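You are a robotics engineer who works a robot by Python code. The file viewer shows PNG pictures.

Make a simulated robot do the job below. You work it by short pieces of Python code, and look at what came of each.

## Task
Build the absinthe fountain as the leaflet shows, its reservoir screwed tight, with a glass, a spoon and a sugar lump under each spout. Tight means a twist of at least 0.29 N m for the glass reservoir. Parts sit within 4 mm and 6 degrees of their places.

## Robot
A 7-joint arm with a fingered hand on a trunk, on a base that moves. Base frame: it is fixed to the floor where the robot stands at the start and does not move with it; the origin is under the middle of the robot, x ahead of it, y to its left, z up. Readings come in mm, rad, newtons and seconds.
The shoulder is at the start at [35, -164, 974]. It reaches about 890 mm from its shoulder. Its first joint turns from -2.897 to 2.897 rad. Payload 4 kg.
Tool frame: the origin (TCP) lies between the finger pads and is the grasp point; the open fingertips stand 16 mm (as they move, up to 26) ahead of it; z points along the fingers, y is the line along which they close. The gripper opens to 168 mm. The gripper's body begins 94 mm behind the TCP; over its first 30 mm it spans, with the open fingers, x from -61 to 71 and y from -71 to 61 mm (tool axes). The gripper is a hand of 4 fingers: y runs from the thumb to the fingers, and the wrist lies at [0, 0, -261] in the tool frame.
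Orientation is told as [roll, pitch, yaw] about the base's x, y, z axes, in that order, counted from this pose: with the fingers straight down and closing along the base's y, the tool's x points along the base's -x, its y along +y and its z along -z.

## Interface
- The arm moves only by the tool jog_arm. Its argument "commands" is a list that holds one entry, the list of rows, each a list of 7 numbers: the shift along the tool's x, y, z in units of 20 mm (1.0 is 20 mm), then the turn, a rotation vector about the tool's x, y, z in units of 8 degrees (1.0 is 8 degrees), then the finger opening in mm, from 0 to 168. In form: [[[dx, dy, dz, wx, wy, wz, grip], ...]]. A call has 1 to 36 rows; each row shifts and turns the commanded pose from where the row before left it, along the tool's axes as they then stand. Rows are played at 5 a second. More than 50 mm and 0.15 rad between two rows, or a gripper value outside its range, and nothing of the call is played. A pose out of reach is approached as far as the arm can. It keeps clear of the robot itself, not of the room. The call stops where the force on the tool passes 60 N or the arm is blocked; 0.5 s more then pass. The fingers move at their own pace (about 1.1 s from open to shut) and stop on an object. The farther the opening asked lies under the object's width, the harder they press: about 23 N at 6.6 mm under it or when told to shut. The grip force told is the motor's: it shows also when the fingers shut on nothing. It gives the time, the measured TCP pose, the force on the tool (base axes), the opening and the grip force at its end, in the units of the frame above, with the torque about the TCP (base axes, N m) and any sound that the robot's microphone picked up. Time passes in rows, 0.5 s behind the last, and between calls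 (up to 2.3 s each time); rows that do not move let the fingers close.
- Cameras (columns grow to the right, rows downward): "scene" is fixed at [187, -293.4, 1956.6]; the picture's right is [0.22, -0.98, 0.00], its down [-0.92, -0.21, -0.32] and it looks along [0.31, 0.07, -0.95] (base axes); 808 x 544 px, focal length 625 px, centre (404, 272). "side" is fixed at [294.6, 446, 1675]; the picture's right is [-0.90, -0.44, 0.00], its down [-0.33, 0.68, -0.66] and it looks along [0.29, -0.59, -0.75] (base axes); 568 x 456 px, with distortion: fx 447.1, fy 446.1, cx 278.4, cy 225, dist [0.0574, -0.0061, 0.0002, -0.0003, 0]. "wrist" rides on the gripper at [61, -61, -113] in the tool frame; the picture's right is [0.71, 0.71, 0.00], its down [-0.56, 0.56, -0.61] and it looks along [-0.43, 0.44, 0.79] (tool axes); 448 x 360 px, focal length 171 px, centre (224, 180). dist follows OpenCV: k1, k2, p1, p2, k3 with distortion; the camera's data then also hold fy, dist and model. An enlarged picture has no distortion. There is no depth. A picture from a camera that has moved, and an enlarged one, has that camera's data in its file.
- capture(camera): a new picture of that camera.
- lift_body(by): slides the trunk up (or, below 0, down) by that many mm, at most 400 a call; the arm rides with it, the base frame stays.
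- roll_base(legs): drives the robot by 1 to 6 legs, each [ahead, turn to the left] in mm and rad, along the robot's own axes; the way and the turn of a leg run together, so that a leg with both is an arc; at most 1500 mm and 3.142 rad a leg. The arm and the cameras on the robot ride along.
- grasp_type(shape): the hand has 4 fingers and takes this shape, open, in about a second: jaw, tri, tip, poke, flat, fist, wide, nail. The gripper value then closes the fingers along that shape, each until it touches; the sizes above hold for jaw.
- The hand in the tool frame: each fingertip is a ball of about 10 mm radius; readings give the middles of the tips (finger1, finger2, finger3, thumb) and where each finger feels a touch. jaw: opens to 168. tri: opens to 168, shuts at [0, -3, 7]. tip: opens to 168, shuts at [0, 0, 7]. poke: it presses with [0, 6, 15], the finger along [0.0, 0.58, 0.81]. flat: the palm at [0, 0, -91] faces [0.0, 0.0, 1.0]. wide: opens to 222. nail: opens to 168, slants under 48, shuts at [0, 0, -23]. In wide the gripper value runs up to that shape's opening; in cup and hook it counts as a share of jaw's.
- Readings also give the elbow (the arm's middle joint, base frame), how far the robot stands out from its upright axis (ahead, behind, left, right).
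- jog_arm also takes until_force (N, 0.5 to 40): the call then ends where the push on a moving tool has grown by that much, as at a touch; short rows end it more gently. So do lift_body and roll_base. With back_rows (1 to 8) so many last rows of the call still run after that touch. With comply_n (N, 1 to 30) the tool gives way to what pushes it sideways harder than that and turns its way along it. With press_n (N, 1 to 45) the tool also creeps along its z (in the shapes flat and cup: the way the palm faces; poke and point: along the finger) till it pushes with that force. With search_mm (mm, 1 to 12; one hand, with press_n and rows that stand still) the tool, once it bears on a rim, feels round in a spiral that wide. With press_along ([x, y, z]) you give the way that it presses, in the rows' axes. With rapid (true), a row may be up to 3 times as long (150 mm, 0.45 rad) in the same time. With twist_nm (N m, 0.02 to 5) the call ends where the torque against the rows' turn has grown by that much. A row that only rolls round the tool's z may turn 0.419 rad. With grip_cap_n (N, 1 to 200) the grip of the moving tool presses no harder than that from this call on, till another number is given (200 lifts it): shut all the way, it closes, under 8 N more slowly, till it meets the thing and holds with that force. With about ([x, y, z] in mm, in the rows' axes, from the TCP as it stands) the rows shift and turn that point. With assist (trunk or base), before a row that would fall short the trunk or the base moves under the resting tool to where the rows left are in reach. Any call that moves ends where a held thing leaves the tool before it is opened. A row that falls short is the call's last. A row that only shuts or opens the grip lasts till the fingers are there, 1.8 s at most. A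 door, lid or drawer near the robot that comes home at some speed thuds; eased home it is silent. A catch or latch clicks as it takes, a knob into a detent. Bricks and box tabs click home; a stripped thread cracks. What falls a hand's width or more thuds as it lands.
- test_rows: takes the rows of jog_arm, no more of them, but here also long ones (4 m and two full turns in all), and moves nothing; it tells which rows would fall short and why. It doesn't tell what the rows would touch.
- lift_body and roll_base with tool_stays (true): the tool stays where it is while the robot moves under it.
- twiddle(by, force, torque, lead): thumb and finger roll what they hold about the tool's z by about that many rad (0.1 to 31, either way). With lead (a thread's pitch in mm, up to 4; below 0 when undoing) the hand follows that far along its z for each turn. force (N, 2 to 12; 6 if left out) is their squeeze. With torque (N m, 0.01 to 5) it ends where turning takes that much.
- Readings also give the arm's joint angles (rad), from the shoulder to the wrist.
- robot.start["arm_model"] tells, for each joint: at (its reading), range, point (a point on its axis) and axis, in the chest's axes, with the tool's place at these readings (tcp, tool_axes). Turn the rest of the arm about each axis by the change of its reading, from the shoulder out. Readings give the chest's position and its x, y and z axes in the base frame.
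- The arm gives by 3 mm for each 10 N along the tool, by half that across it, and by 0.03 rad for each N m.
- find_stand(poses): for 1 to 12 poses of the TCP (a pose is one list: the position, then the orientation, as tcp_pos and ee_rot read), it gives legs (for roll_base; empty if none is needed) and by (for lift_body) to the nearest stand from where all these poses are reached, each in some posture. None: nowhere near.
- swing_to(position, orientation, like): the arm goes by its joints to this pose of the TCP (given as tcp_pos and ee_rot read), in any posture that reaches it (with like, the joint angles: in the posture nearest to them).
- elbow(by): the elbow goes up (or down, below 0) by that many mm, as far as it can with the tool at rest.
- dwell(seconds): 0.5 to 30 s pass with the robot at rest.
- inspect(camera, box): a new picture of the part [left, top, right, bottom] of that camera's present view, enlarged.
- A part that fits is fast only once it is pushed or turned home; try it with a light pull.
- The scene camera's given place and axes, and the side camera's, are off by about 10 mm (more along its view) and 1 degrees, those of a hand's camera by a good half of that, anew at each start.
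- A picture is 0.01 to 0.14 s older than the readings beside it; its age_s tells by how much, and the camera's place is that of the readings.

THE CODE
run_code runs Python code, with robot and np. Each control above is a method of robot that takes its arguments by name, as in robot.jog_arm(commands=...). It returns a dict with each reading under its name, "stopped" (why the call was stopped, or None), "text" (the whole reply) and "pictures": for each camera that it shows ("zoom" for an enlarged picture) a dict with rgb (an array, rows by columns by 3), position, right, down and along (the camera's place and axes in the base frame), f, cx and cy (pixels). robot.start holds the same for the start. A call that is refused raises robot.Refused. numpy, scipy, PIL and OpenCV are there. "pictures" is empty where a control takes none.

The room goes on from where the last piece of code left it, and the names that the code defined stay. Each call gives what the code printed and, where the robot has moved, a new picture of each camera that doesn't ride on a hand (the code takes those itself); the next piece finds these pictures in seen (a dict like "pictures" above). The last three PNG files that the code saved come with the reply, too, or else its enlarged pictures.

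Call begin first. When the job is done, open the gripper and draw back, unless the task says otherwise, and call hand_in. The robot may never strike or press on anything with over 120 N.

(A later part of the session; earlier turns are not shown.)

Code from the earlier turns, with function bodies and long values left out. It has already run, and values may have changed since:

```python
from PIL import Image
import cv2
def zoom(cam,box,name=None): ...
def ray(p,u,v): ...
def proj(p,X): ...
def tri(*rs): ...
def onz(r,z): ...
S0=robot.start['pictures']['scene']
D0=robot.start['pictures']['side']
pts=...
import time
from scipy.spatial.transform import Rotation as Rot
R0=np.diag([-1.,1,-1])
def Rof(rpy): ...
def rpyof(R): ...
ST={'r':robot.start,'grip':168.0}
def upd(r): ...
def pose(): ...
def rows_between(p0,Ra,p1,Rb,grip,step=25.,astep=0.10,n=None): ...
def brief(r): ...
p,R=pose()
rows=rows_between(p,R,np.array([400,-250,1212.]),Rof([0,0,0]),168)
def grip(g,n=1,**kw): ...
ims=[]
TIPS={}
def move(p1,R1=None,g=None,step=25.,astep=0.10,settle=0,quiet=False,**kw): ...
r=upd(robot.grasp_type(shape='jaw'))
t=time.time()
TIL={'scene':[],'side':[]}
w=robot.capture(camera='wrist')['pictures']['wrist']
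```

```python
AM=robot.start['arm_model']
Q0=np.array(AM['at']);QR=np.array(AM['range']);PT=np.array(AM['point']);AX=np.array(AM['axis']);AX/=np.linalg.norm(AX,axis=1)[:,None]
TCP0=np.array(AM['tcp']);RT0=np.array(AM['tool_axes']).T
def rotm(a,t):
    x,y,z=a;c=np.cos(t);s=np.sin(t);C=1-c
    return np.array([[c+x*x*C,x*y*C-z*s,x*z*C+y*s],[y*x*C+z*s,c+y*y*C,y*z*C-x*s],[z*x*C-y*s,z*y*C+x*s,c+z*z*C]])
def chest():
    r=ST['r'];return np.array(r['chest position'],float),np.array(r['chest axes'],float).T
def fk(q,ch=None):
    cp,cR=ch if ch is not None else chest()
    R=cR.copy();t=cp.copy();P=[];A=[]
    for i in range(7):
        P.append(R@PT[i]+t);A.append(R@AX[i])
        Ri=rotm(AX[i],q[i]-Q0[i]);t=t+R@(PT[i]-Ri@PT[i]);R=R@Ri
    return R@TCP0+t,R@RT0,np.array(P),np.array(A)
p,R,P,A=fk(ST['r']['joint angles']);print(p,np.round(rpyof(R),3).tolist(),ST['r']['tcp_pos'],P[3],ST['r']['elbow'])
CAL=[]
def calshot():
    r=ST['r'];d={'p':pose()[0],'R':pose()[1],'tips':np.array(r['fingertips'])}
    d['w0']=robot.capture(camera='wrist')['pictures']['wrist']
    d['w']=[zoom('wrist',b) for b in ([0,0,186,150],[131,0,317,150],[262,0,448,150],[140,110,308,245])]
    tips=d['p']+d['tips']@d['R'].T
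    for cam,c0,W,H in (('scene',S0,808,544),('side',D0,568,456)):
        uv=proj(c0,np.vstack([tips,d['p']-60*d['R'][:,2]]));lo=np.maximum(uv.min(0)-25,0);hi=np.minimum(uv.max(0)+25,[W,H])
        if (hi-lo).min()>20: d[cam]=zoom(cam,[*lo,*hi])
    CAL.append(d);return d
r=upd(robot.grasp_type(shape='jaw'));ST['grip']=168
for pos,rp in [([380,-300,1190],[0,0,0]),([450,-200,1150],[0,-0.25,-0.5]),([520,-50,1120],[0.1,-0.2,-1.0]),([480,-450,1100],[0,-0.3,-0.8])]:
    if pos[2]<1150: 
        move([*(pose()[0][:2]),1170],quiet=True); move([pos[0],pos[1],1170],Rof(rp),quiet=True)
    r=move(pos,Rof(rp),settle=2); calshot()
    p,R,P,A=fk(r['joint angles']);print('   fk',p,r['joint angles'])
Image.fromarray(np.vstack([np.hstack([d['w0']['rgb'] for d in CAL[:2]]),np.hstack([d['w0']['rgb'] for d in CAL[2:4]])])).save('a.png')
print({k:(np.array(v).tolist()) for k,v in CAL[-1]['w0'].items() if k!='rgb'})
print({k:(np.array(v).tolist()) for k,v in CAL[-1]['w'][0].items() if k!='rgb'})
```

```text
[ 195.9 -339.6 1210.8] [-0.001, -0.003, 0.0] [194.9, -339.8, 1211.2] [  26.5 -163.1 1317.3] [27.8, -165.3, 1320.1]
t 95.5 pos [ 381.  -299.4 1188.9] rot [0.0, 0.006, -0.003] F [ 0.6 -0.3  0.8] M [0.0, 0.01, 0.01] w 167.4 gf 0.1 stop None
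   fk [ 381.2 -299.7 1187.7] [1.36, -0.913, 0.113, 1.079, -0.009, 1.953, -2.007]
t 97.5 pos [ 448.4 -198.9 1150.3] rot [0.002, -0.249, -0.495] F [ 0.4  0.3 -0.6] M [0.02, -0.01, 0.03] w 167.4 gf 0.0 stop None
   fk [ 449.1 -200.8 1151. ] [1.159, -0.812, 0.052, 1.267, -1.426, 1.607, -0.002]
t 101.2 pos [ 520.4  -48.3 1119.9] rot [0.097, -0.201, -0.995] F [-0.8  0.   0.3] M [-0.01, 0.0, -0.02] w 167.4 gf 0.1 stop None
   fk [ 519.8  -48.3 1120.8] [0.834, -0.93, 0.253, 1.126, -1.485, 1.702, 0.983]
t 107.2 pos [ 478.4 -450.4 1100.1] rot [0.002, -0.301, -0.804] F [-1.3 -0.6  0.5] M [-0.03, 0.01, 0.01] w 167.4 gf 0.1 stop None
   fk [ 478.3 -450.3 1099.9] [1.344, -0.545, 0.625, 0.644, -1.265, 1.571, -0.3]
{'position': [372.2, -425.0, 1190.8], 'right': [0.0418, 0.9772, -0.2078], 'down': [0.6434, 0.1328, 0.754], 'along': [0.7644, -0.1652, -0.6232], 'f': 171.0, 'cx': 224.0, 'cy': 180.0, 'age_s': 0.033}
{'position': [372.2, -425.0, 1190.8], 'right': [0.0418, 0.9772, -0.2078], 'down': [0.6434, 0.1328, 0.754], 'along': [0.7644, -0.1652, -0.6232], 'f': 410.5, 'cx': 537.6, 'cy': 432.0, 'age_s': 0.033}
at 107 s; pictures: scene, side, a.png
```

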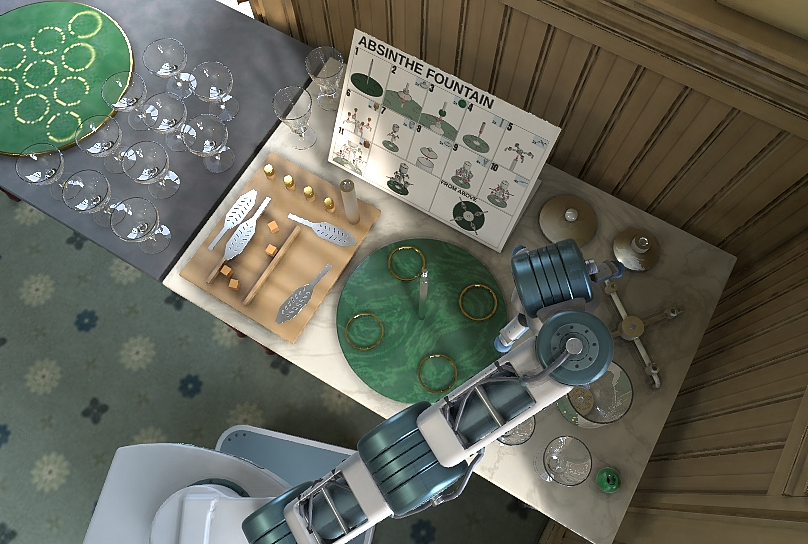

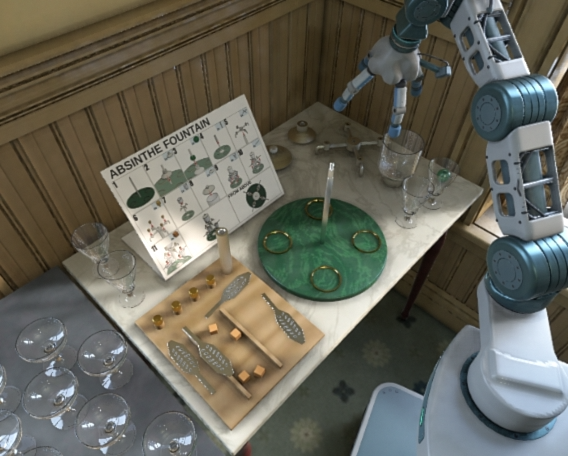

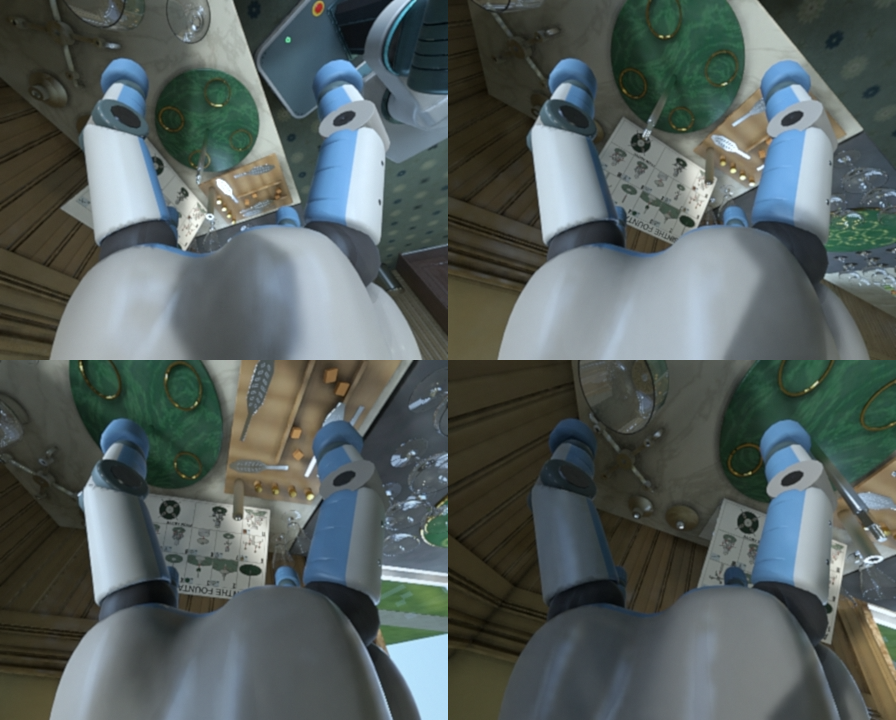

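```python
move([470,-400,1160],Rof([0,-0.1,-0.8]),quiet=True)
for pos,rp in [([470,-350,1160],[0,0,-1.6]),([500,-150,1150],[0,0,-2.0]),([560,-50,1130],[0,0,-2.6]),([520,0,1130],[0,0,-1.4]),([540,-60,1130],[0,0,0.3]),([480,-250,1150],[0,0,0.5]),([450,-450,1150],[0,0,-0.2])]:
    p,R=pose()
    rows=rows_between(p,R,np.array(pos,float),Rof(rp),168)
    tx=robot.test_rows(commands=[rows[:36]])['text'];print(tx.split('\n')[0])
    r=move(pos,Rof(rp),settle=2); calshot();print(r['joint angles'])
ims=[d['w0']['rgb'] for d in CAL[4:]]+[CAL[0]['w0']['rgb']]
Image.fromarray(np.vstack([np.hstack(ims[:4]),np.hstack(ims[4:8])])).save('a.png')
```

```text
every row is in reach
t 111.2 pos [ 469.4 -350.3 1159.5] rot [-0.002, -0.003, -1.602] F [ 0.6  0.3 -0.1] M [0.01, 0.0, 0.02] w 167.5 gf 0.2 stop None
[0.848, -0.202, 0.325, 0.902, -0.005, 1.915, -0.609]
every row is in reach
t 113.5 pos [ 498.8 -151.3 1152.9] rot [-0.004, 0.003, -1.996] F [ 1.  -0.2  0.2] M [0.0, -0.02, 0.06] w 167.5 gf 0.0 stop None
[0.499, -0.264, -0.019, 1.374, 0.012, 1.791, 0.18]
every row is in reach
t 115.6 pos [ 560.3  -48.  1128.5] rot [-0.004, 0.003, -2.602] F [-0.4  0.3 -0.4] M [-0.01, -0.02, -0.01] w 167.5 gf 0.1 stop None
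[0.202, -0.161, 0.091, 1.332, 0.028, 1.717, 0.962]
every row is in reach
t 118.6 pos [ 520.5   -0.4 1129.7] rot [0.005, -0.005, -1.399] F [ 0.7 -0.3  0. ] M [0.03, 0.06, 0.04] w 167.5 gf 0.1 stop None
[0.284, -0.431, -0.045, 1.484, -0.035, 1.698, 0.01]
every row is in reach
t 122.7 pos [ 539.4  -59.2 1130.3] rot [0.004, 0.005, 0.3] F [-0.5  0.1 -0.5] M [0.03, -0.01, -0.01] w 167.5 gf 0.0 stop None
[0.569, -0.656, 0.112, 1.299, 0.016, 1.735, -1.799]
every row is in reach
t 124.9 pos [ 480.5 -250.4 1152.4] rot [0.0, -0.001, 0.502] F [ 0.7 -0.3 -0.7] M [0.0, 0.0, -0.02] w 167.5 gf 0.1 stop None
[0.93, -0.579, 0.14, 1.194, 0.007, 1.808, -2.429]
would fall short: row 9 (row 9: joint 6 at its end (1 is at the shoulder); short by 16.0 mm and 0.052 rad; the last pose is in reach with the trunk moved by 50.0 mm; with assist the robot looks for a place from which the rows are in reach)
t 127.2 pos [ 450.4 -434.5 1147.2] rot [-0.004, 0.001, -0.154] F [ 0.9  0.2 -0.4] M [0.01, 0.0, -0.03] w 167.5 gf 0.0 stop None
[0.812, 0.037, 0.586, 0.538, -0.007, 2.016, -2.26]
at 127 s; pictures: scene, side, a.png
```

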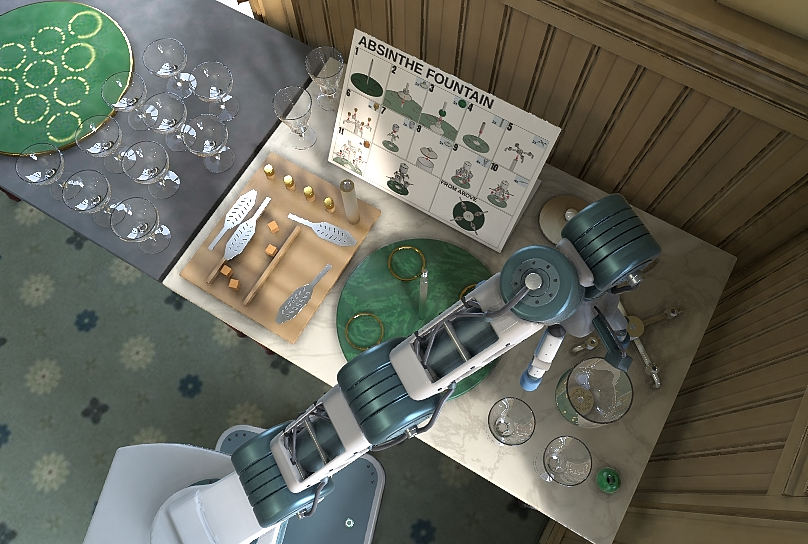

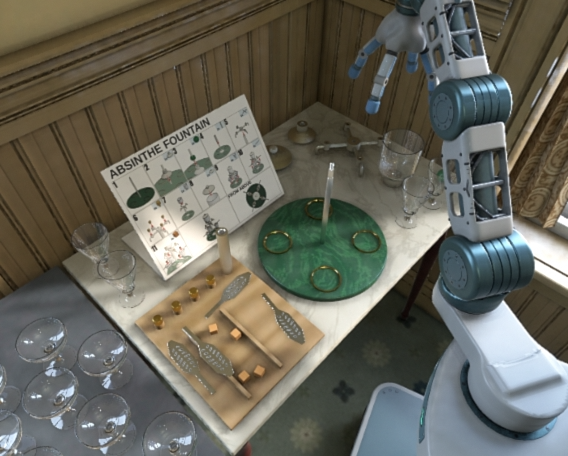

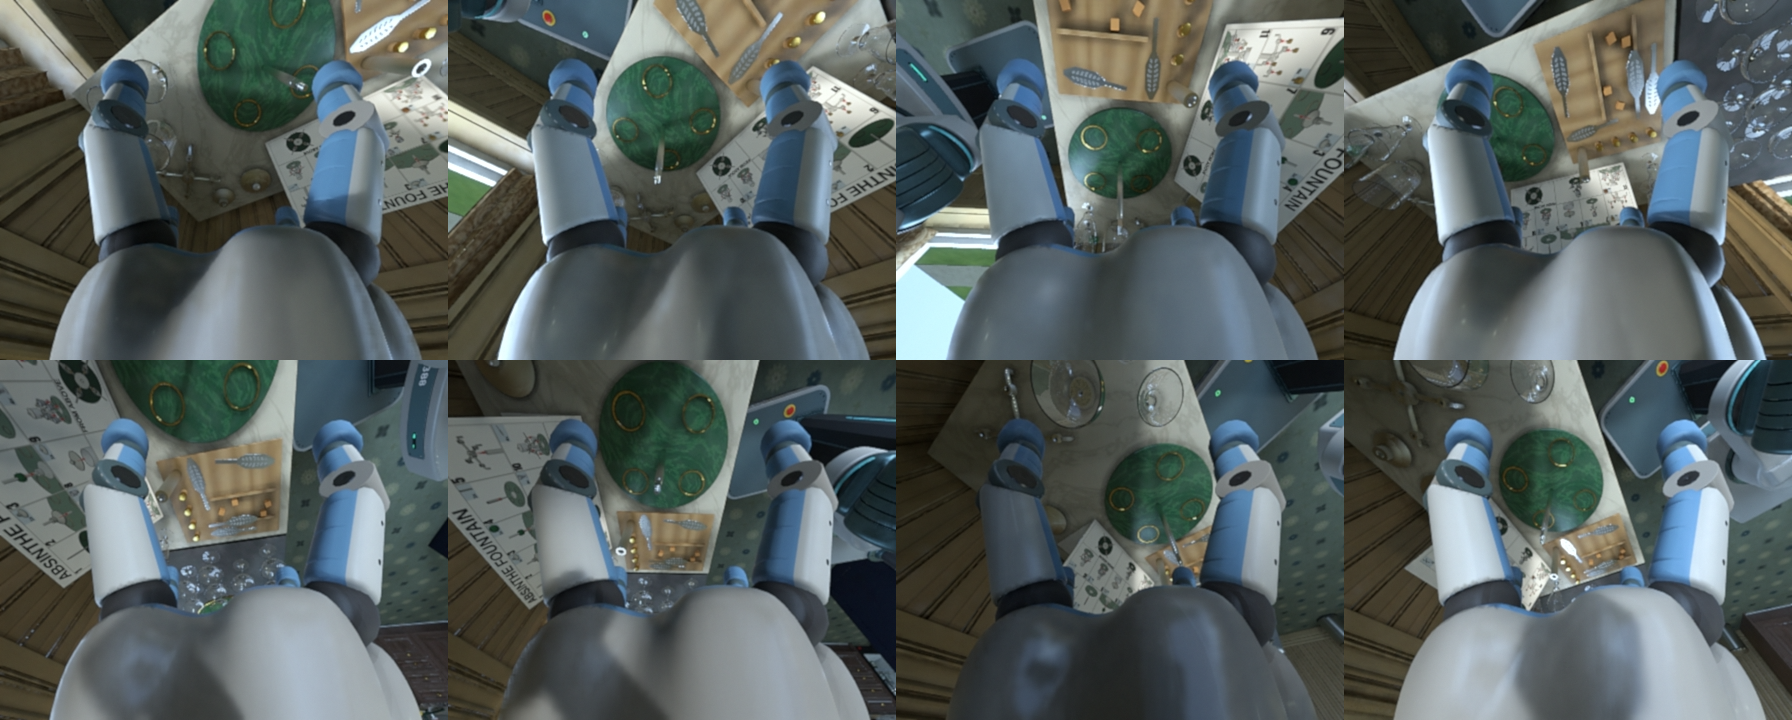

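```python
from scipy.optimize import least_squares
import pickle
CORR={'scene':np.zeros(6),'side':np.zeros(6),'wrist':np.zeros(6)}
def fix(p,cam,c=None):
    """camera with the mount correction (in camera axes) applied"""
    c=CORR[cam] if c is None else c
    Rm=np.array([p['right'],p['down'],p['along']],float).T
    U,_,Vt=np.linalg.svd(Rm);Rm=U@Vt
    q=dict(p);q['position']=np.array(p['position'],float)+Rm@c[:3]
    Rn=Rm@Rot.from_rotvec(c[3:]).as_matrix()
    q['right'],q['down'],q['along']=Rn.T
    return q
def sample(p,X):
    sh=X.shape[:-1];Xf=X.reshape(-1,3)
    uv=proj(p,Xf)-0.5;zz=(Xf-p['position'])@p['along']
    H,W=p['rgb'].shape[:2]
    ok=(zz>10)&(uv[:,0]>=0)&(uv[:,0]<=W-1)&(uv[:,1]>=0)&(uv[:,1]<=H-1)
    uv[~ok]=-10
    im=cv2.remap(p['rgb'],uv[:,0].reshape(sh).astype(np.float32),uv[:,1].reshape(sh).astype(np.float32),cv2.INTER_CUBIC)
    return im,ok.reshape(sh)
def ortho(ps,cam,O,U,V,nu,nv,res):
    X=O+np.arange(nu)[None,:,None]*res*U+np.arange(nv)[:,None,None]*res*V
    out=np.zeros((nv,nu,3),np.uint8);M=np.zeros((nv,nu),bool)
    for p in ps:
        im,ok=sample(fix(p,cam),X);m=ok&~M;out[m]=im[m];M|=ok
    return out,M
lc=[tri(ray(S0,*a),ray(D0,*b))[0] for a,b in (((355,29),(99,171)),((561,126),(245,94)),((500,252),(286,196)),((328,162),(165,280)))]
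print(np.array(lc))
U=lc[1]-lc[0]+lc[2]-lc[3];U/=np.linalg.norm(U);V=lc[3]-lc[0]+lc[2]-lc[1];V-=U*(U@V);V/=np.linalg.norm(V)
PL={'leaf':[lc[0]-30*U-30*V,U,V,470,350,1.0],
    'plate':[np.array([710,-60,772.]),np.array([0,-1.,0]),np.array([-1.,0,0]),400,400,1.0],
    'table':[np.array([950,300,750.]),np.array([0,-1.,0]),np.array([-1.,0,0]),1170,730,1.0]}
def views():
    return [('scene',TIL['scene']),('side',TIL['side'])]+[('wrist',d['w'][::-1]) for d in CAL]
vs=views()
ims=[ortho(ps,c,*PL['leaf'])[0] for c,ps in vs[:6]]
Image.fromarray(np.vstack([np.hstack(ims[:3]),np.hstack(ims[3:6])])).save('a.png')
ims=[ortho(ps,c,*PL['plate'])[0] for c,ps in vs[:8]]
Image.fromarray(np.vstack([np.hstack(ims[:4]),np.hstack(ims[4:8])])).save('b.png')
```

```text
[[ 946.1  -29.4 1022.6]
 [ 818.9 -427.2 1023.4]
 [ 677.7 -386.   751.5]
 [ 805.4   14.   759.3]]
at 127 s; pictures: a.png, b.png
```

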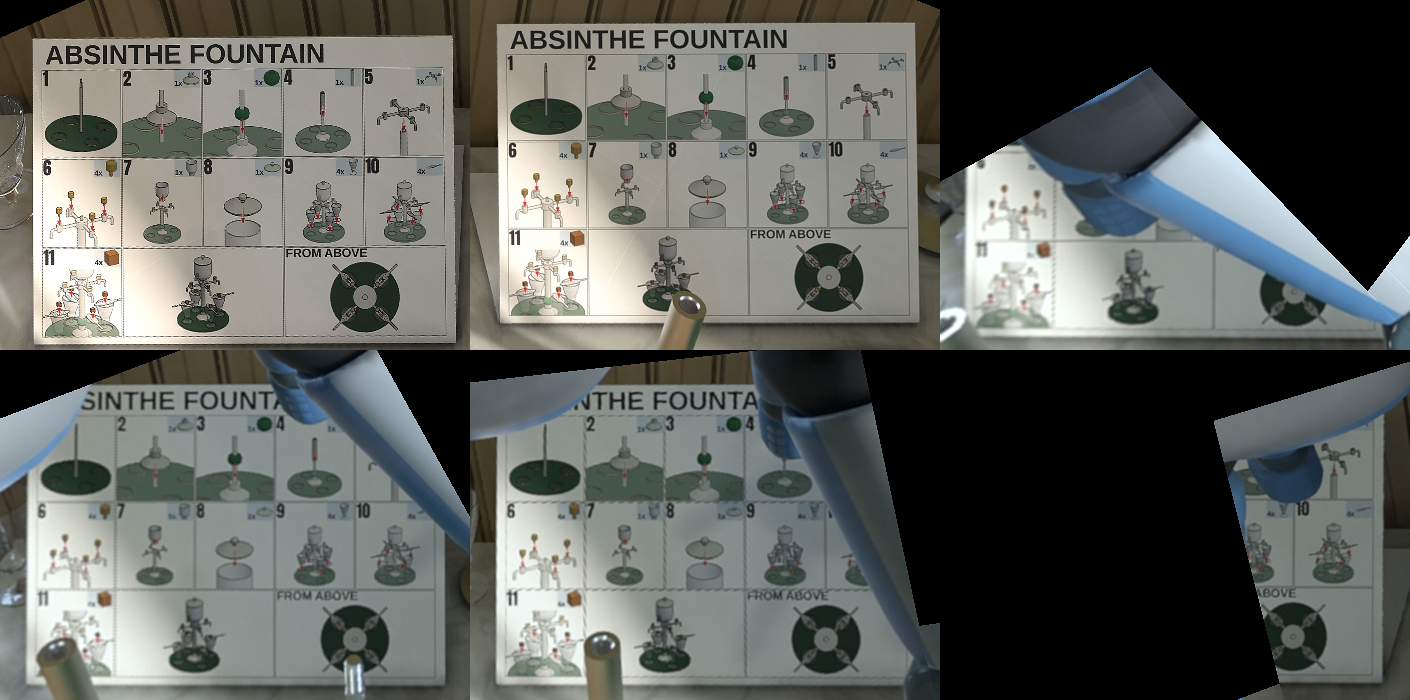

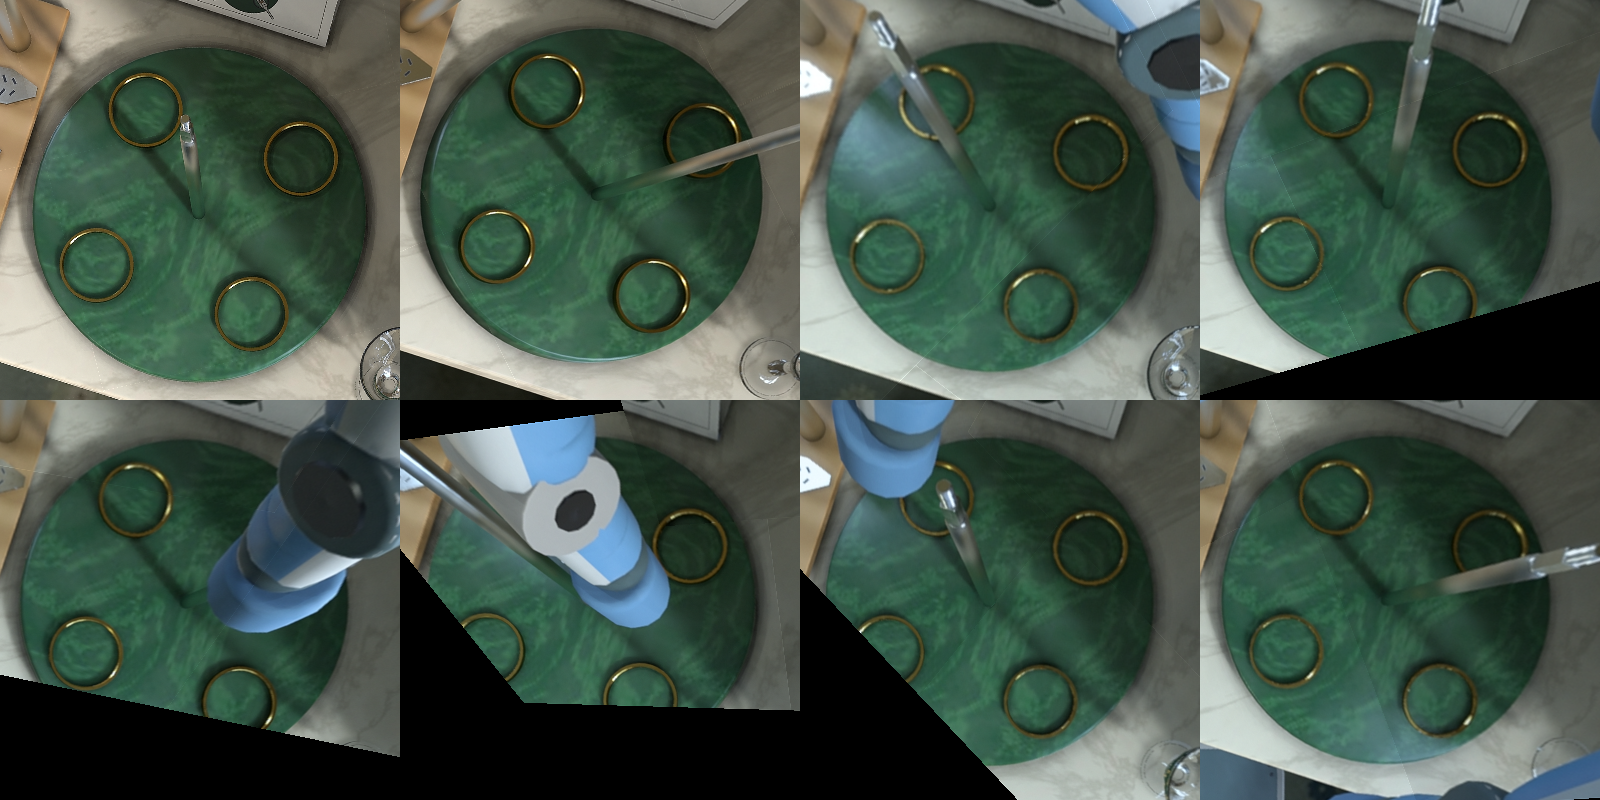

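```python
from scipy.sparse import lil_matrix
def hp(im):
    g=np.log(cv2.cvtColor(im,cv2.COLOR_RGB2GRAY).astype(np.float32)+15)
    return cv2.GaussianBlur(g,(0,0),1.2)-cv2.GaussianBlur(g,(0,0),5)
def match_all(S,thr=0.7):
    vs=views();obs=[];pts=[]
    for name,pl in PL.items():
        O,U,V,nu,nv,res=pl
        os_=[ortho(ps,c,*pl) for c,ps in vs];H=[hp(o[0]) for o in os_]
        h=18
        for j in range(h+2,nv-h-2,30):
            for i in range(h+2,nu-h-2,30):
                if not os_[0][1][j-h:j+h+1,i-h:i+h+1].all(): continue
                X=O+i*res*U+j*res*V
                if name=='leaf' and not(50<i<440 and 50<j<325): continue
                if name=='plate':
                    if np.hypot(X[0]-500,X[1]+255)>140: continue
                if name=='table':
                    if np.hypot(X[0]-500,X[1]+255)<200: continue
                T=H[0][j-h:j+h+1,i-h:i+h+1]
                if name=='table' and T.std()>0.02: continue
                oo=[]
                for k in range(1,len(vs)):
                    j0,j1,i0,i1=max(0,j-h-S),min(nv,j+h+S+1),max(0,i-h-S),min(nu,i+h+S+1)
                    m=cv2.matchTemplate(H[k][j0:j1,i0:i1],T,cv2.TM_CCOEFF_NORMED)
                    _,mx,_,(a,b)=cv2.minMaxLoc(m)
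                    if mx<thr or a==0 or b==0 or a==m.shape[1]-1 or b==m.shape[0]-1: continue
                    if not os_[k][1][j0+b:j0+b+2*h+1,i0+a:i0+a+2*h+1].all(): continue
                    gx=(m[b,a+1]-m[b,a-1])/2;gy=(m[b+1,a]-m[b-1,a])/2
                    Hs=np.array([[m[b,a+1]-2*mx+m[b,a-1],(m[b+1,a+1]-m[b+1,a-1]-m[b-1,a+1]+m[b-1,a-1])/4],[0,m[b+1,a]-2*mx+m[b-1,a]]]);Hs[1,0]=Hs[0,1]
                    ev=np.linalg.eigvalsh(Hs)
                    if ev[1]>-0.02: continue
                    dd=-np.linalg.solve(Hs,[gx,gy])
                    Y=O+(i0+a+h+dd[0])*res*U+(j0+b+h+dd[1])*res*V
                    oo.append((k,Y))
                if len(oo)>=1:
                    for k,Y in [(0,X)]+oo:
                        c=fix(vs[k][1][0],vs[k][0]);Rm=np.array([c['right'],c['down'],c['along']])
                        d=Rm@(Y-c['position']);obs.append((len(pts),k,*(d/np.linalg.norm(d))))
                    pts.append((name,i,j))
    return pts,np.array(obs)
def solve(pts,obs):
    vs=views();nV=len(vs)
    names=np.array([p[0] for p in pts]);pi=obs[:,0].astype(int);vi=obs[:,1].astype(int);D=obs[:,2:]
    ref=np.array([np.where(pi==k)[0][0] for k in range(len(pts))])
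    O,U,V=PL['leaf'][:3];N0=np.cross(U,V)
    def planes(x):
        n=N0+x[20]*U+x[21]*V;n/=np.linalg.norm(n)
        return {'plate':(np.array([0,0,1.]),x[18]),'table':(np.array([0,0,1.]),x[19]),'leaf':(n,n@(O+200*U+170*V)+x[22])}
    def f(x,full=False):
        Cs=[];Rs=[]
        for k,(cam,ps) in enumerate(vs):
            c=x[0:6] if k==0 else x[6:12] if k==1 else x[12:18]+x[23+6*(k-2):29+6*(k-2)]
            q=fix(ps[0],cam,c);Cs.append(q['position']);Rs.append(np.array([q['right'],q['down'],q['along']]).T)
        Cs=np.array(Cs)[vi];dw=np.einsum('nij,nj->ni',np.array(Rs)[vi],D)
        pl=planes(x);N=np.array([pl[n][0] for n in names])[pi];d0=np.array([pl[n][1] for n in names])[pi]
        t=(d0-(N*Cs).sum(1))/(N*dw).sum(1);Y=Cs+t[:,None]*dw
        e=(Y-Y[ref][pi]);e=e[vi>0]
        if full: return e,vi[vi>0],Y[ref]
        pr=(x[23:].reshape(-1,6)/np.array([.5,.5,.5,.002,.002,.002])).ravel()
        en=np.linalg.norm(e,axis=1,keepdims=True)/0.5
        w=np.sqrt(np.log1p(en**2)+1e-12)/(en+1e-9)
        return np.r_[(e/0.5*w).ravel(),pr]
    x0=np.r_[CORR['scene'],CORR['side'],CORR['wrist'],PL['plate'][0][2],PL['table'][0][2],0,0,0,np.zeros(6*(nV-2))]
    sc=np.r_[np.tile([1,1,1,.002,.002,.002],3),1,1,.003,.003,1,np.tile([1,1,1,.002,.002,.002],nV-2)]
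    s=least_squares(f,x0,x_scale=sc,max_nfev=60);x=s.x
    e,v,Y=f(x,True);en=np.linalg.norm(e,axis=1)
    print('n',len(en),'median',np.median(en).round(2),[(k,int((v==k).sum()),round(float(np.median(en[v==k])),2)) for k in range(1,nV) if (v==k).any()])
    CORR['scene'],CORR['side'],CORR['wrist']=x[:6].copy(),x[6:12].copy(),x[12:18].copy()
    PL['plate'][0][2]=x[18];PL['table'][0][2]=x[19]
    n,d=planes(x)['leaf'];U2=U-n*(n@U);U2/=np.linalg.norm(U2);V2=np.cross(n,U2);PL['leaf'][:3]=[O+n*(d-n@O),U2,V2]
    sd=np.sqrt(np.diag(np.linalg.inv(s.jac.T@s.jac)))
    for k,c in CORR.items(): print(k,c[:3],np.degrees(c[3:]).round(2).tolist())
    print('z plate,table',x[18:20],'sd',sd[:20].round(4).tolist())
    return x
t=time.time()
pts_,obs_=match_all(26,0.7);print(len(pts_),len(obs_),time.time()-t)
x=solve(pts_,obs_);print(time.time()-t)
pts_,obs_=match_all(5,0.65);x=solve(pts_,obs_)
pts_,obs_=match_all(4,0.65);x=solve(pts_,obs_)
print((x[23:].reshape(-1,6)*[1,1,1,1000,1000,1000]))
```

```text
216 1424 11.504565715789795
n 1208 median 0.29 [(1, 175, 0.22), (2, 88, 0.29), (3, 159, 0.33), (4, 121, 0.35), (5, 66, 0.3), (6, 104, 0.21), (7, 104, 0.29), (8, 74, 0.33), (9, 83, 0.34), (10, 48, 0.3), (11, 66, 0.4), (12, 120, 0.36)]
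scene [ 3.6 -7.8  0.1] [0.26, -0.44, 0.08]
side [ 3.  -3.4 -9. ] [-0.36, 0.05, -0.28]
wrist [-4.9  7.6 -7.9] [0.11, 0.33, -0.29]
z plate,table [778.1 762. ] sd [0.8107, 1.0439, 1.9209, 0.0008, 0.0007, 0.0013, 1.2253, 1.3272, 1.6826, 0.0005, 0.0011, 0.0011, 0.3672, 1.1752, 1.43, 0.0007, 0.0011, 0.0012, 1.9771, 1.9892]
13.540871620178223
n 1226 median 0.29 [(1, 169, 0.18), (2, 84, 0.32), (3, 153, 0.34), (4, 117, 0.34), (5, 75, 0.27), (6, 110, 0.25), (7, 111, 0.31), (8, 72, 0.31), (9, 86, 0.3), (10, 44, 0.28), (11, 76, 0.32), (12, 129, 0.31)]
scene [ 3.9 -8.9 -1.4] [0.21, -0.47, 0.08]
side [  2.7  -4.5 -10.1] [-0.38, 0.09, -0.3]
wrist [-5.1  8.5 -9.1] [0.13, 0.35, -0.28]
z plate,table [779.5 763.4] sd [0.8051, 1.0375, 1.8934, 0.0008, 0.0007, 0.0013, 1.2095, 1.3317, 1.6589, 0.0005, 0.0011, 0.0011, 0.3653, 1.1685, 1.4129, 0.0007, 0.0011, 0.0012, 1.9707, 1.9822]
n 1215 median 0.29 [(1, 170, 0.18), (2, 83, 0.31), (3, 153, 0.36), (4, 115, 0.33), (5, 70, 0.25), (6, 110, 0.24), (7, 113, 0.33), (8, 71, 0.33), (9, 84, 0.3), (10, 44, 0.29), (11, 72, 0.37), (12, 130, 0.32)]
scene [ 4.  -8.9 -1.5] [0.22, -0.47, 0.08]
side [  2.8  -4.8 -10.1] [-0.38, 0.08, -0.3]
wrist [-5.1  8.8 -9.3] [0.13, 0.35, -0.28]
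z plate,table [779.9 763.9] sd [0.8042, 1.0378, 1.8979, 0.0008, 0.0007, 0.0013, 1.2172, 1.3348, 1.6645, 0.0005, 0.0011, 0.0011, 0.3676, 1.1709, 1.416, 0.0007, 0.0011, 0.0012, 1.9758, 1.9871]
[[ 0.3  0.  -0.2  0.5  0.4  0.6]
 [-0.3  0.1 -0.1 -1.   0.8  1.2]
 [ 0.7  0.1 -0.4 -0.7  0.5  0. ]
 [-0.3 -0.2  0.1  0.4 -1.3 -1.5]
 [ 0.1 -0.   0.1  0.5  0.5  1.6]
 [-0.2 -0.1 -0.1 -0.4 -1.6 -0.7]
 [ 0.  -0.   0.2  0.6  0.6 -0.4]
 [-0.1  0.2  0.3 -0.5 -0.8  0.3]
 [-0.1 -0.5 -0.6  0.9  0.5  0.6]
 [-0.4  0.2  0.4 -0.5  0.7 -2. ]
 [ 0.3  0.3  0.3  0.1 -0.3  0.5]]
at 127 s; pictures: none, as the robot has not moved
```

```python
def big(p,s=2):
    q=dict(p);q['rgb']=cv2.resize(p['rgb'],None,fx=s,fy=s,interpolation=cv2.INTER_CUBIC)
    for k in('f','cx','cy','fy'):
        if k in q:q[k]=q[k]*s
    return q
def line(im,p,X,col=(255,0,0),closed=False):
    uv=proj(p,X)-0.5
    cv2.polylines(im,[np.round(np.clip(uv,-1e4,1e4)*16).astype(np.int32)],closed,col,1,cv2.LINE_AA,4)
def ball(im,p,X,r,col=(255,0,0)):
    d=X-p['position'];d/=np.linalg.norm(d);a=np.cross(d,p['right']);a/=np.linalg.norm(a);b=np.cross(d,a)
    t=np.linspace(0,2*np.pi,40)[:,None];line(im,p,X+r*(np.cos(t)*a+np.sin(t)*b),col)
def circ(c,r,n=60):
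    t=np.linspace(0,2*np.pi,n);return np.array(c,float)+np.c_[r*np.cos(t),r*np.sin(t),0*t]
def tile(ims,nc,name):
    H=max(i.shape[0] for i in ims);W=max(i.shape[1] for i in ims);nr=(len(ims)+nc-1)//nc
    o=np.zeros((H*nr,W*nc,3),np.uint8)
    for k,i in enumerate(ims): o[k//nc*H:k//nc*H+i.shape[0],k%nc*W:k%nc*W+i.shape[1]]=i
    Image.fromarray(o).save(name)
ims=[]
for k,cam in [(1,'side'),(2,'side'),(5,'side'),(6,'side'),(8,'side'),(9,'side')]:
    d=CAL[k];p=fix(d[cam],cam);im=p['rgb'].copy()
    for X in d['p']+d['tips']@d['R'].T: ball(im,p,X,10)
    ims.append(im)
tile(ims,3,'a.png')
ims=[]
for k in [0,2]:
    d=CAL[2];p=big(fix(d['w'][k],'wrist'));im=p['rgb'].copy()
    for X in d['p']+d['tips']@d['R'].T: ball(im,p,X,10)
    ims.append(im)
tile(ims,2,'b.png')
```

```text
at 127 s; pictures: a.png, b.png
```

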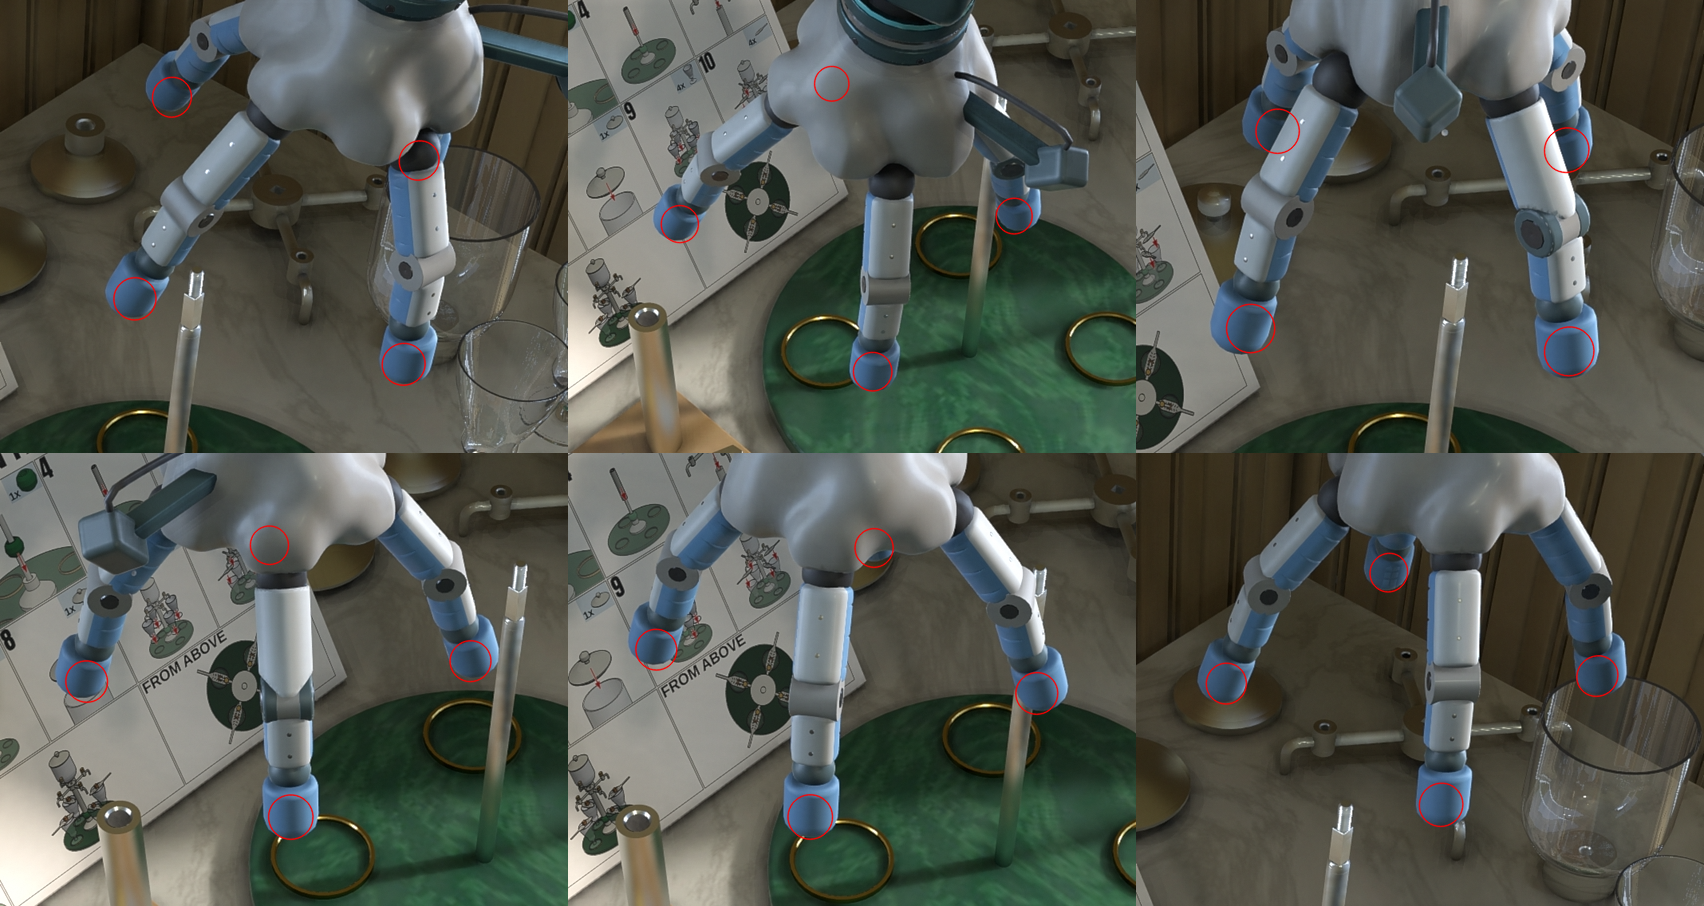

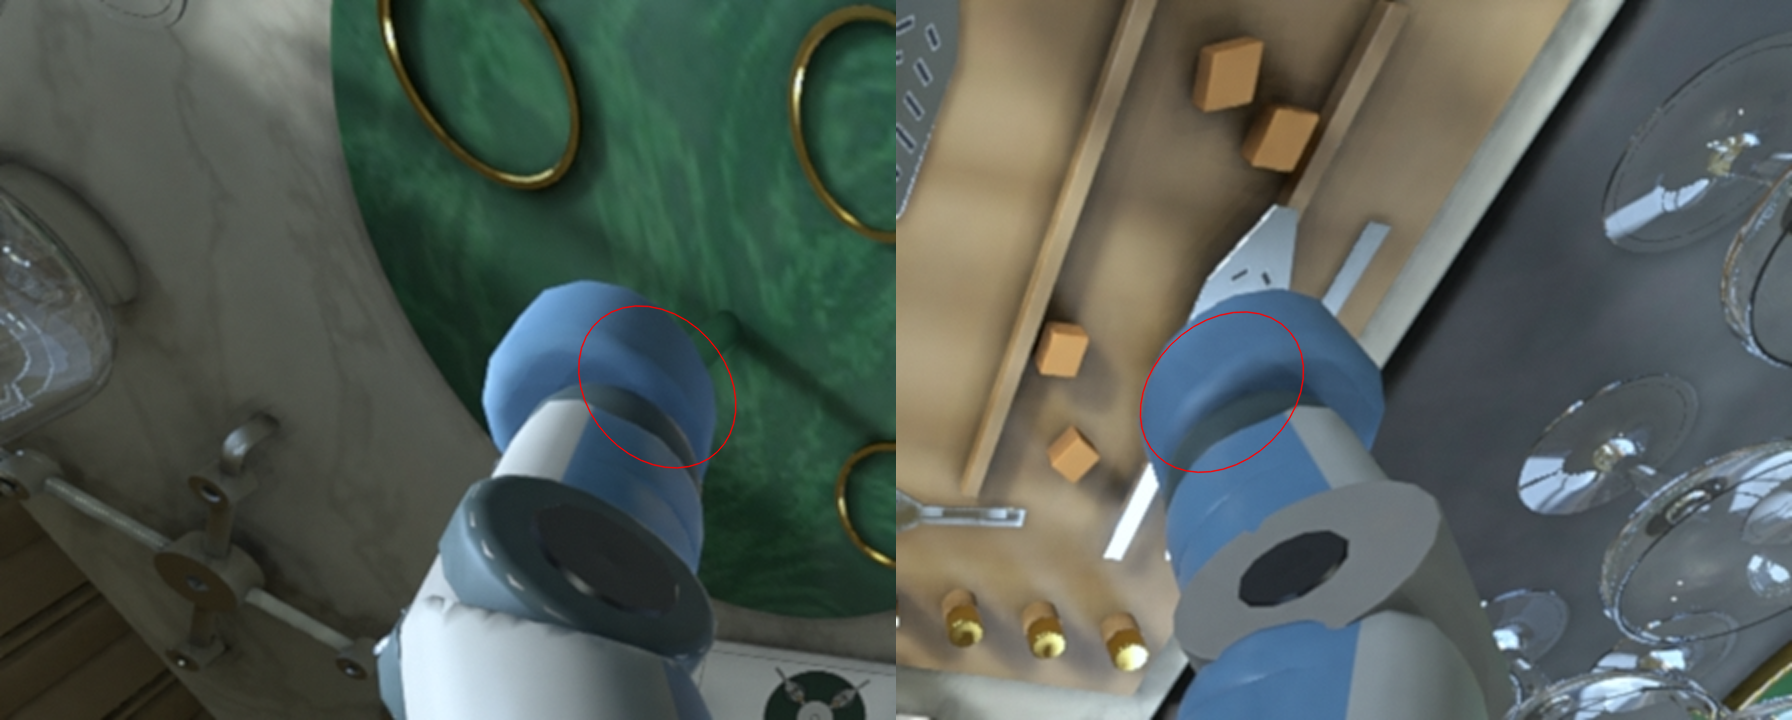

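```python
def omap(ps,cam,x0,x1,y0,y1,z,res,grid=50,gain=1.0):
    nu=int((y1-y0)/res);nv=int((x1-x0)/res)
    im,M=ortho(ps,cam,np.array([x1,y1,z],float),np.array([0,-1.,0]),np.array([-1.,0,0]),nu,nv,res)
    im=np.clip(im.astype(float)*gain,0,255).astype(np.uint8)
    if grid:
        ov=im.copy()
        for x in np.arange(np.ceil(x0/grid)*grid,x1,grid):
            j=int(round((x1-x)/res));cv2.line(ov,(0,j),(nu,j),(0,255,255),1)
        for y in np.arange(np.ceil(y0/grid)*grid,y1,grid):
            i=int(round((y1-y)/res));cv2.line(ov,(i,0),(i,nv),(0,255,255),1)
        im=cv2.addWeighted(im,0.75,ov,0.25,0)
        for x in np.arange(np.ceil(x0/grid)*grid,x1,grid): cv2.putText(im,str(int(x)),(2,int((x1-x)/res)-2),0,0.4,(255,255,0),1)
        for y in np.arange(np.ceil(y0/grid)*grid,y1,grid): cv2.putText(im,str(int(y)),(int((y1-y)/res)+2,12),0,0.4,(255,255,0),1)
    return im
Image.fromarray(omap(TIL['scene'],'scene',100,1100,-900,400,764,0.8,100,1.3)).save('a.png')
S=fix(S0,'scene');D=fix(D0,'side')
for k,(a,b) in pts.items():
    X,e=tri(ray(S,*a),ray(D,*b));print(k,X,round(e[0],1))
print(np.array([tri(ray(S,*a),ray(D,*b))[0] for a,b in (((355,29),(99,171)),((561,126),(245,94)),((500,252),(286,196)),((328,162),(165,280)))]))
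```

```text
rod top [ 508.  -249.8 1051.8] 0.4
rod base [ 503.3 -249.2  805.1] 0.5
table far corner [ 777.7 -847.2  765.5] 0.0
table near left [467.5 281.5 757.7] 1.7
ringL [ 454.5 -147.7  787. ] 0.3
ringF [ 610.2 -197.6  785.6] 1.4
ringR [ 557.6 -350.8  790.6] 0.9
ringN [ 408.  -302.9  783.5] 0.8
tube top [684.1 -67.4 923.6] 1.1
lidknob [ 769.8 -498.1  808.4] 4.9
foot top [ 744.2 -641.9  813.3] 0.7
cross [ 571.6 -648.9  785.6] 4.2
ball [ 287.7 -639.2  787.4] 2.5
res top [ 417.8 -571.3  911.4] 1.9
glass1 top [ 335.3 -437.9  891.7] 0.6
glass2 top [ 294.9 -536.9  897.2] 2.5
glass3 top [960.   56.2 889.5] 0.6
glass4 top [852.8  93.3 890.2] 0.8
key1 [740.6 128.3 806.5] 1.9
key4 [696.6 -12.2 803.4] 1.6
tray near [556.  120.1 217.7] 51.4
[[ 948.1  -24.4 1028.5]
 [ 818.4 -419.9 1031.6]
 [ 676.4 -376.3  763.1]
 [ 805.    21.1  768.2]]
at 127 s; pictures: a.png
```

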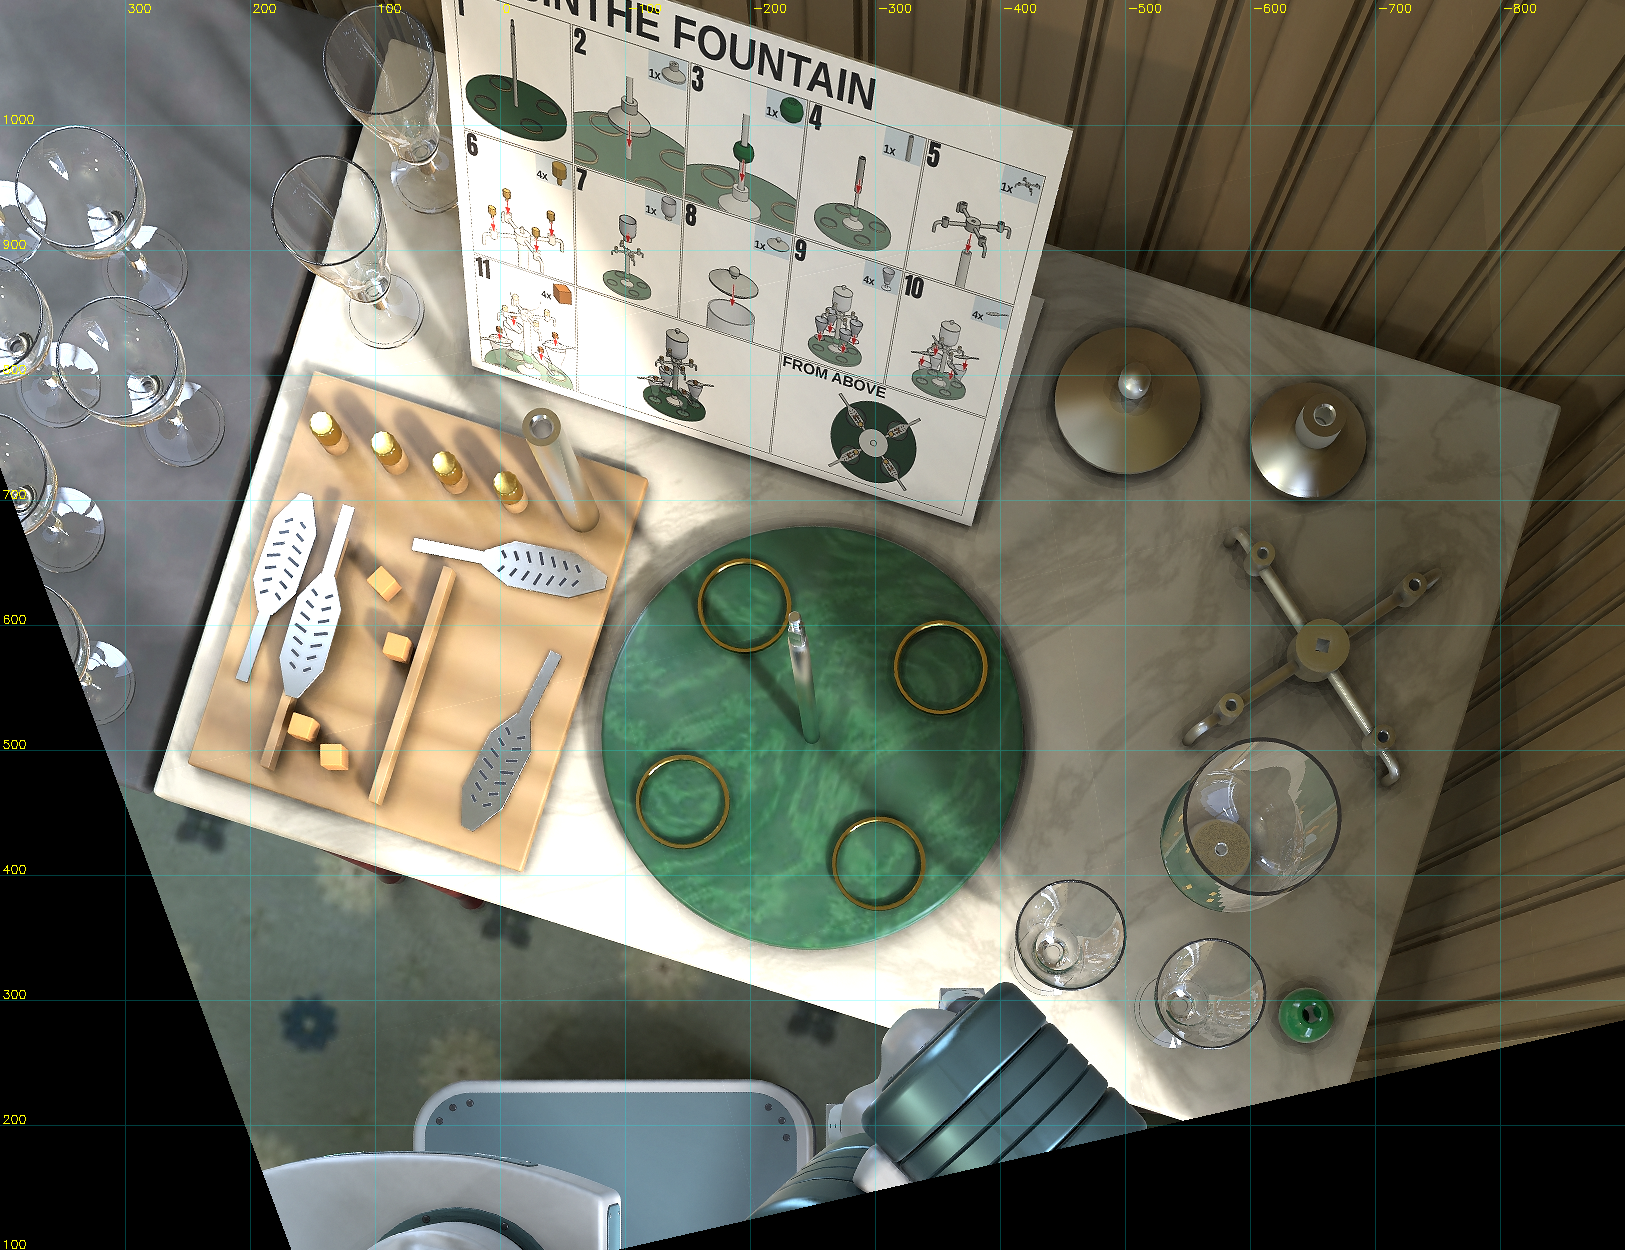

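```python
SZ={'scene':(808,544),'side':(568,456),'wrist':(448,360)}
def look(cam,X,half=None,mm=None,crop=True):
    """enlarged, corrected picture about the point X"""
    if cam=='wrist':
        pp,R=pose();c=fix({'position':pp+R@np.array([61,-61,-113.]),'right':R@WAX[:,0],'down':R@WAX[:,1],'along':R@WAX[:,2],'f':171.,'cx':224.,'cy':180.},'wrist')
    else: c=fix(S0 if cam=='scene' else D0,cam)
    uv=proj(c,np.array(X,float))[0];W,H=SZ[cam]
    if half is None: half=mm*c['f']/((np.array(X)-c['position'])@c['along'])
    hh=max(half,H/12);hw=hh*W/H
    u=np.clip(uv[0],hw,W-hw);v=np.clip(uv[1],hh,H-hh)
    p=fix(zoom(cam,[round(u-hw),round(v-hh),round(u+hw),round(v+hh)]),cam)
    if crop:
        uv=proj(p,np.array(X,float))[0];h=half*p['f']/c['f']
        p=cut(p,uv[0]-h,uv[1]-h,uv[0]+h,uv[1]+h)
    return p
def cut(p,u0,v0,u1,v1,size=None):
    H,W=p['rgb'].shape[:2];u0,v0,u1,v1=max(0,int(u0)),max(0,int(v0)),min(W,int(u1)),min(H,int(v1))
    q=dict(p);q['rgb']=p['rgb'][v0:v1,u0:u1].copy();q['cx']=p['cx']-u0;q['cy']=p['cy']-v0
    return q
def fitsize(p,n=600,gain=1.0):
    H,W=p['rgb'].shape[:2];s=n/max(H,W);q=dict(p)
    q['rgb']=cv2.warpAffine(p['rgb'],np.array([[s,0,0.5*s-0.5],[0,s,0.5*s-0.5]]),(n,n),flags=cv2.INTER_CUBIC)
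    if gain!=1: q['rgb']=np.clip(255*(q['rgb']/255.)**(1/gain),0,255).astype(np.uint8)
    for k in('f','cx','cy'): q[k]=p[k]*s
    return q
w=CAL[0]['w0'];WAX=np.mean([d['R'].T@np.array([d['w0']['right'],d['w0']['down'],d['w0']['along']]).T for d in CAL],0)
print(np.round(WAX,4).tolist(),np.mean([d['R'].T@(d['w0']['position']-d['p']) for d in CAL],0))
move([330,-300,1190],Rof([0,0,-0.6]),g=40)
move([230,-310,1200],Rof([0,0,-0.6]),g=40)
Z={}
for k,X,mm in [('foot',[744,-642,790],65),('lid',[772,-500,785],75),('ball',[287,-639,783],35),('rod',[508,-250,1030],35),('cross',[575,-650,785],130),('res',[418,-571,850],100)]:
    Z[k]=[fitsize(look(c,X,mm=mm),600,1.3) for c in('scene','side')]
tile([Z[k][c]['rgb'] for c in(0,1) for k in('foot','lid','ball')],3,'a.png')
tile([Z[k][c]['rgb'] for c in(0,1) for k in('rod','cross','res')],3,'b.png')
```

```text
[[0.7068, -0.558, -0.4348], [0.7074, 0.5576, 0.4344], [0.0001, -0.6146, 0.7889]] [  60.8  -60.8 -113.7]
t 129.4 pos [ 329.6 -300.1 1189.3] rot [0.003, -0.004, -0.592] F [ 0.1  1.5 -0.4] M [0.0, -0.02, 0.03] w 40.7 gf 0.0 stop None
t 131.0 pos [ 231.3 -311.  1200.6] rot [0.005, -0.001, -0.597] F [-1.1 -0.2  1.3] M [-0.01, 0.02, -0.01] w 40.4 gf 0.1 stop None
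at 131 s; pictures: scene, side, a.png, b.png
```

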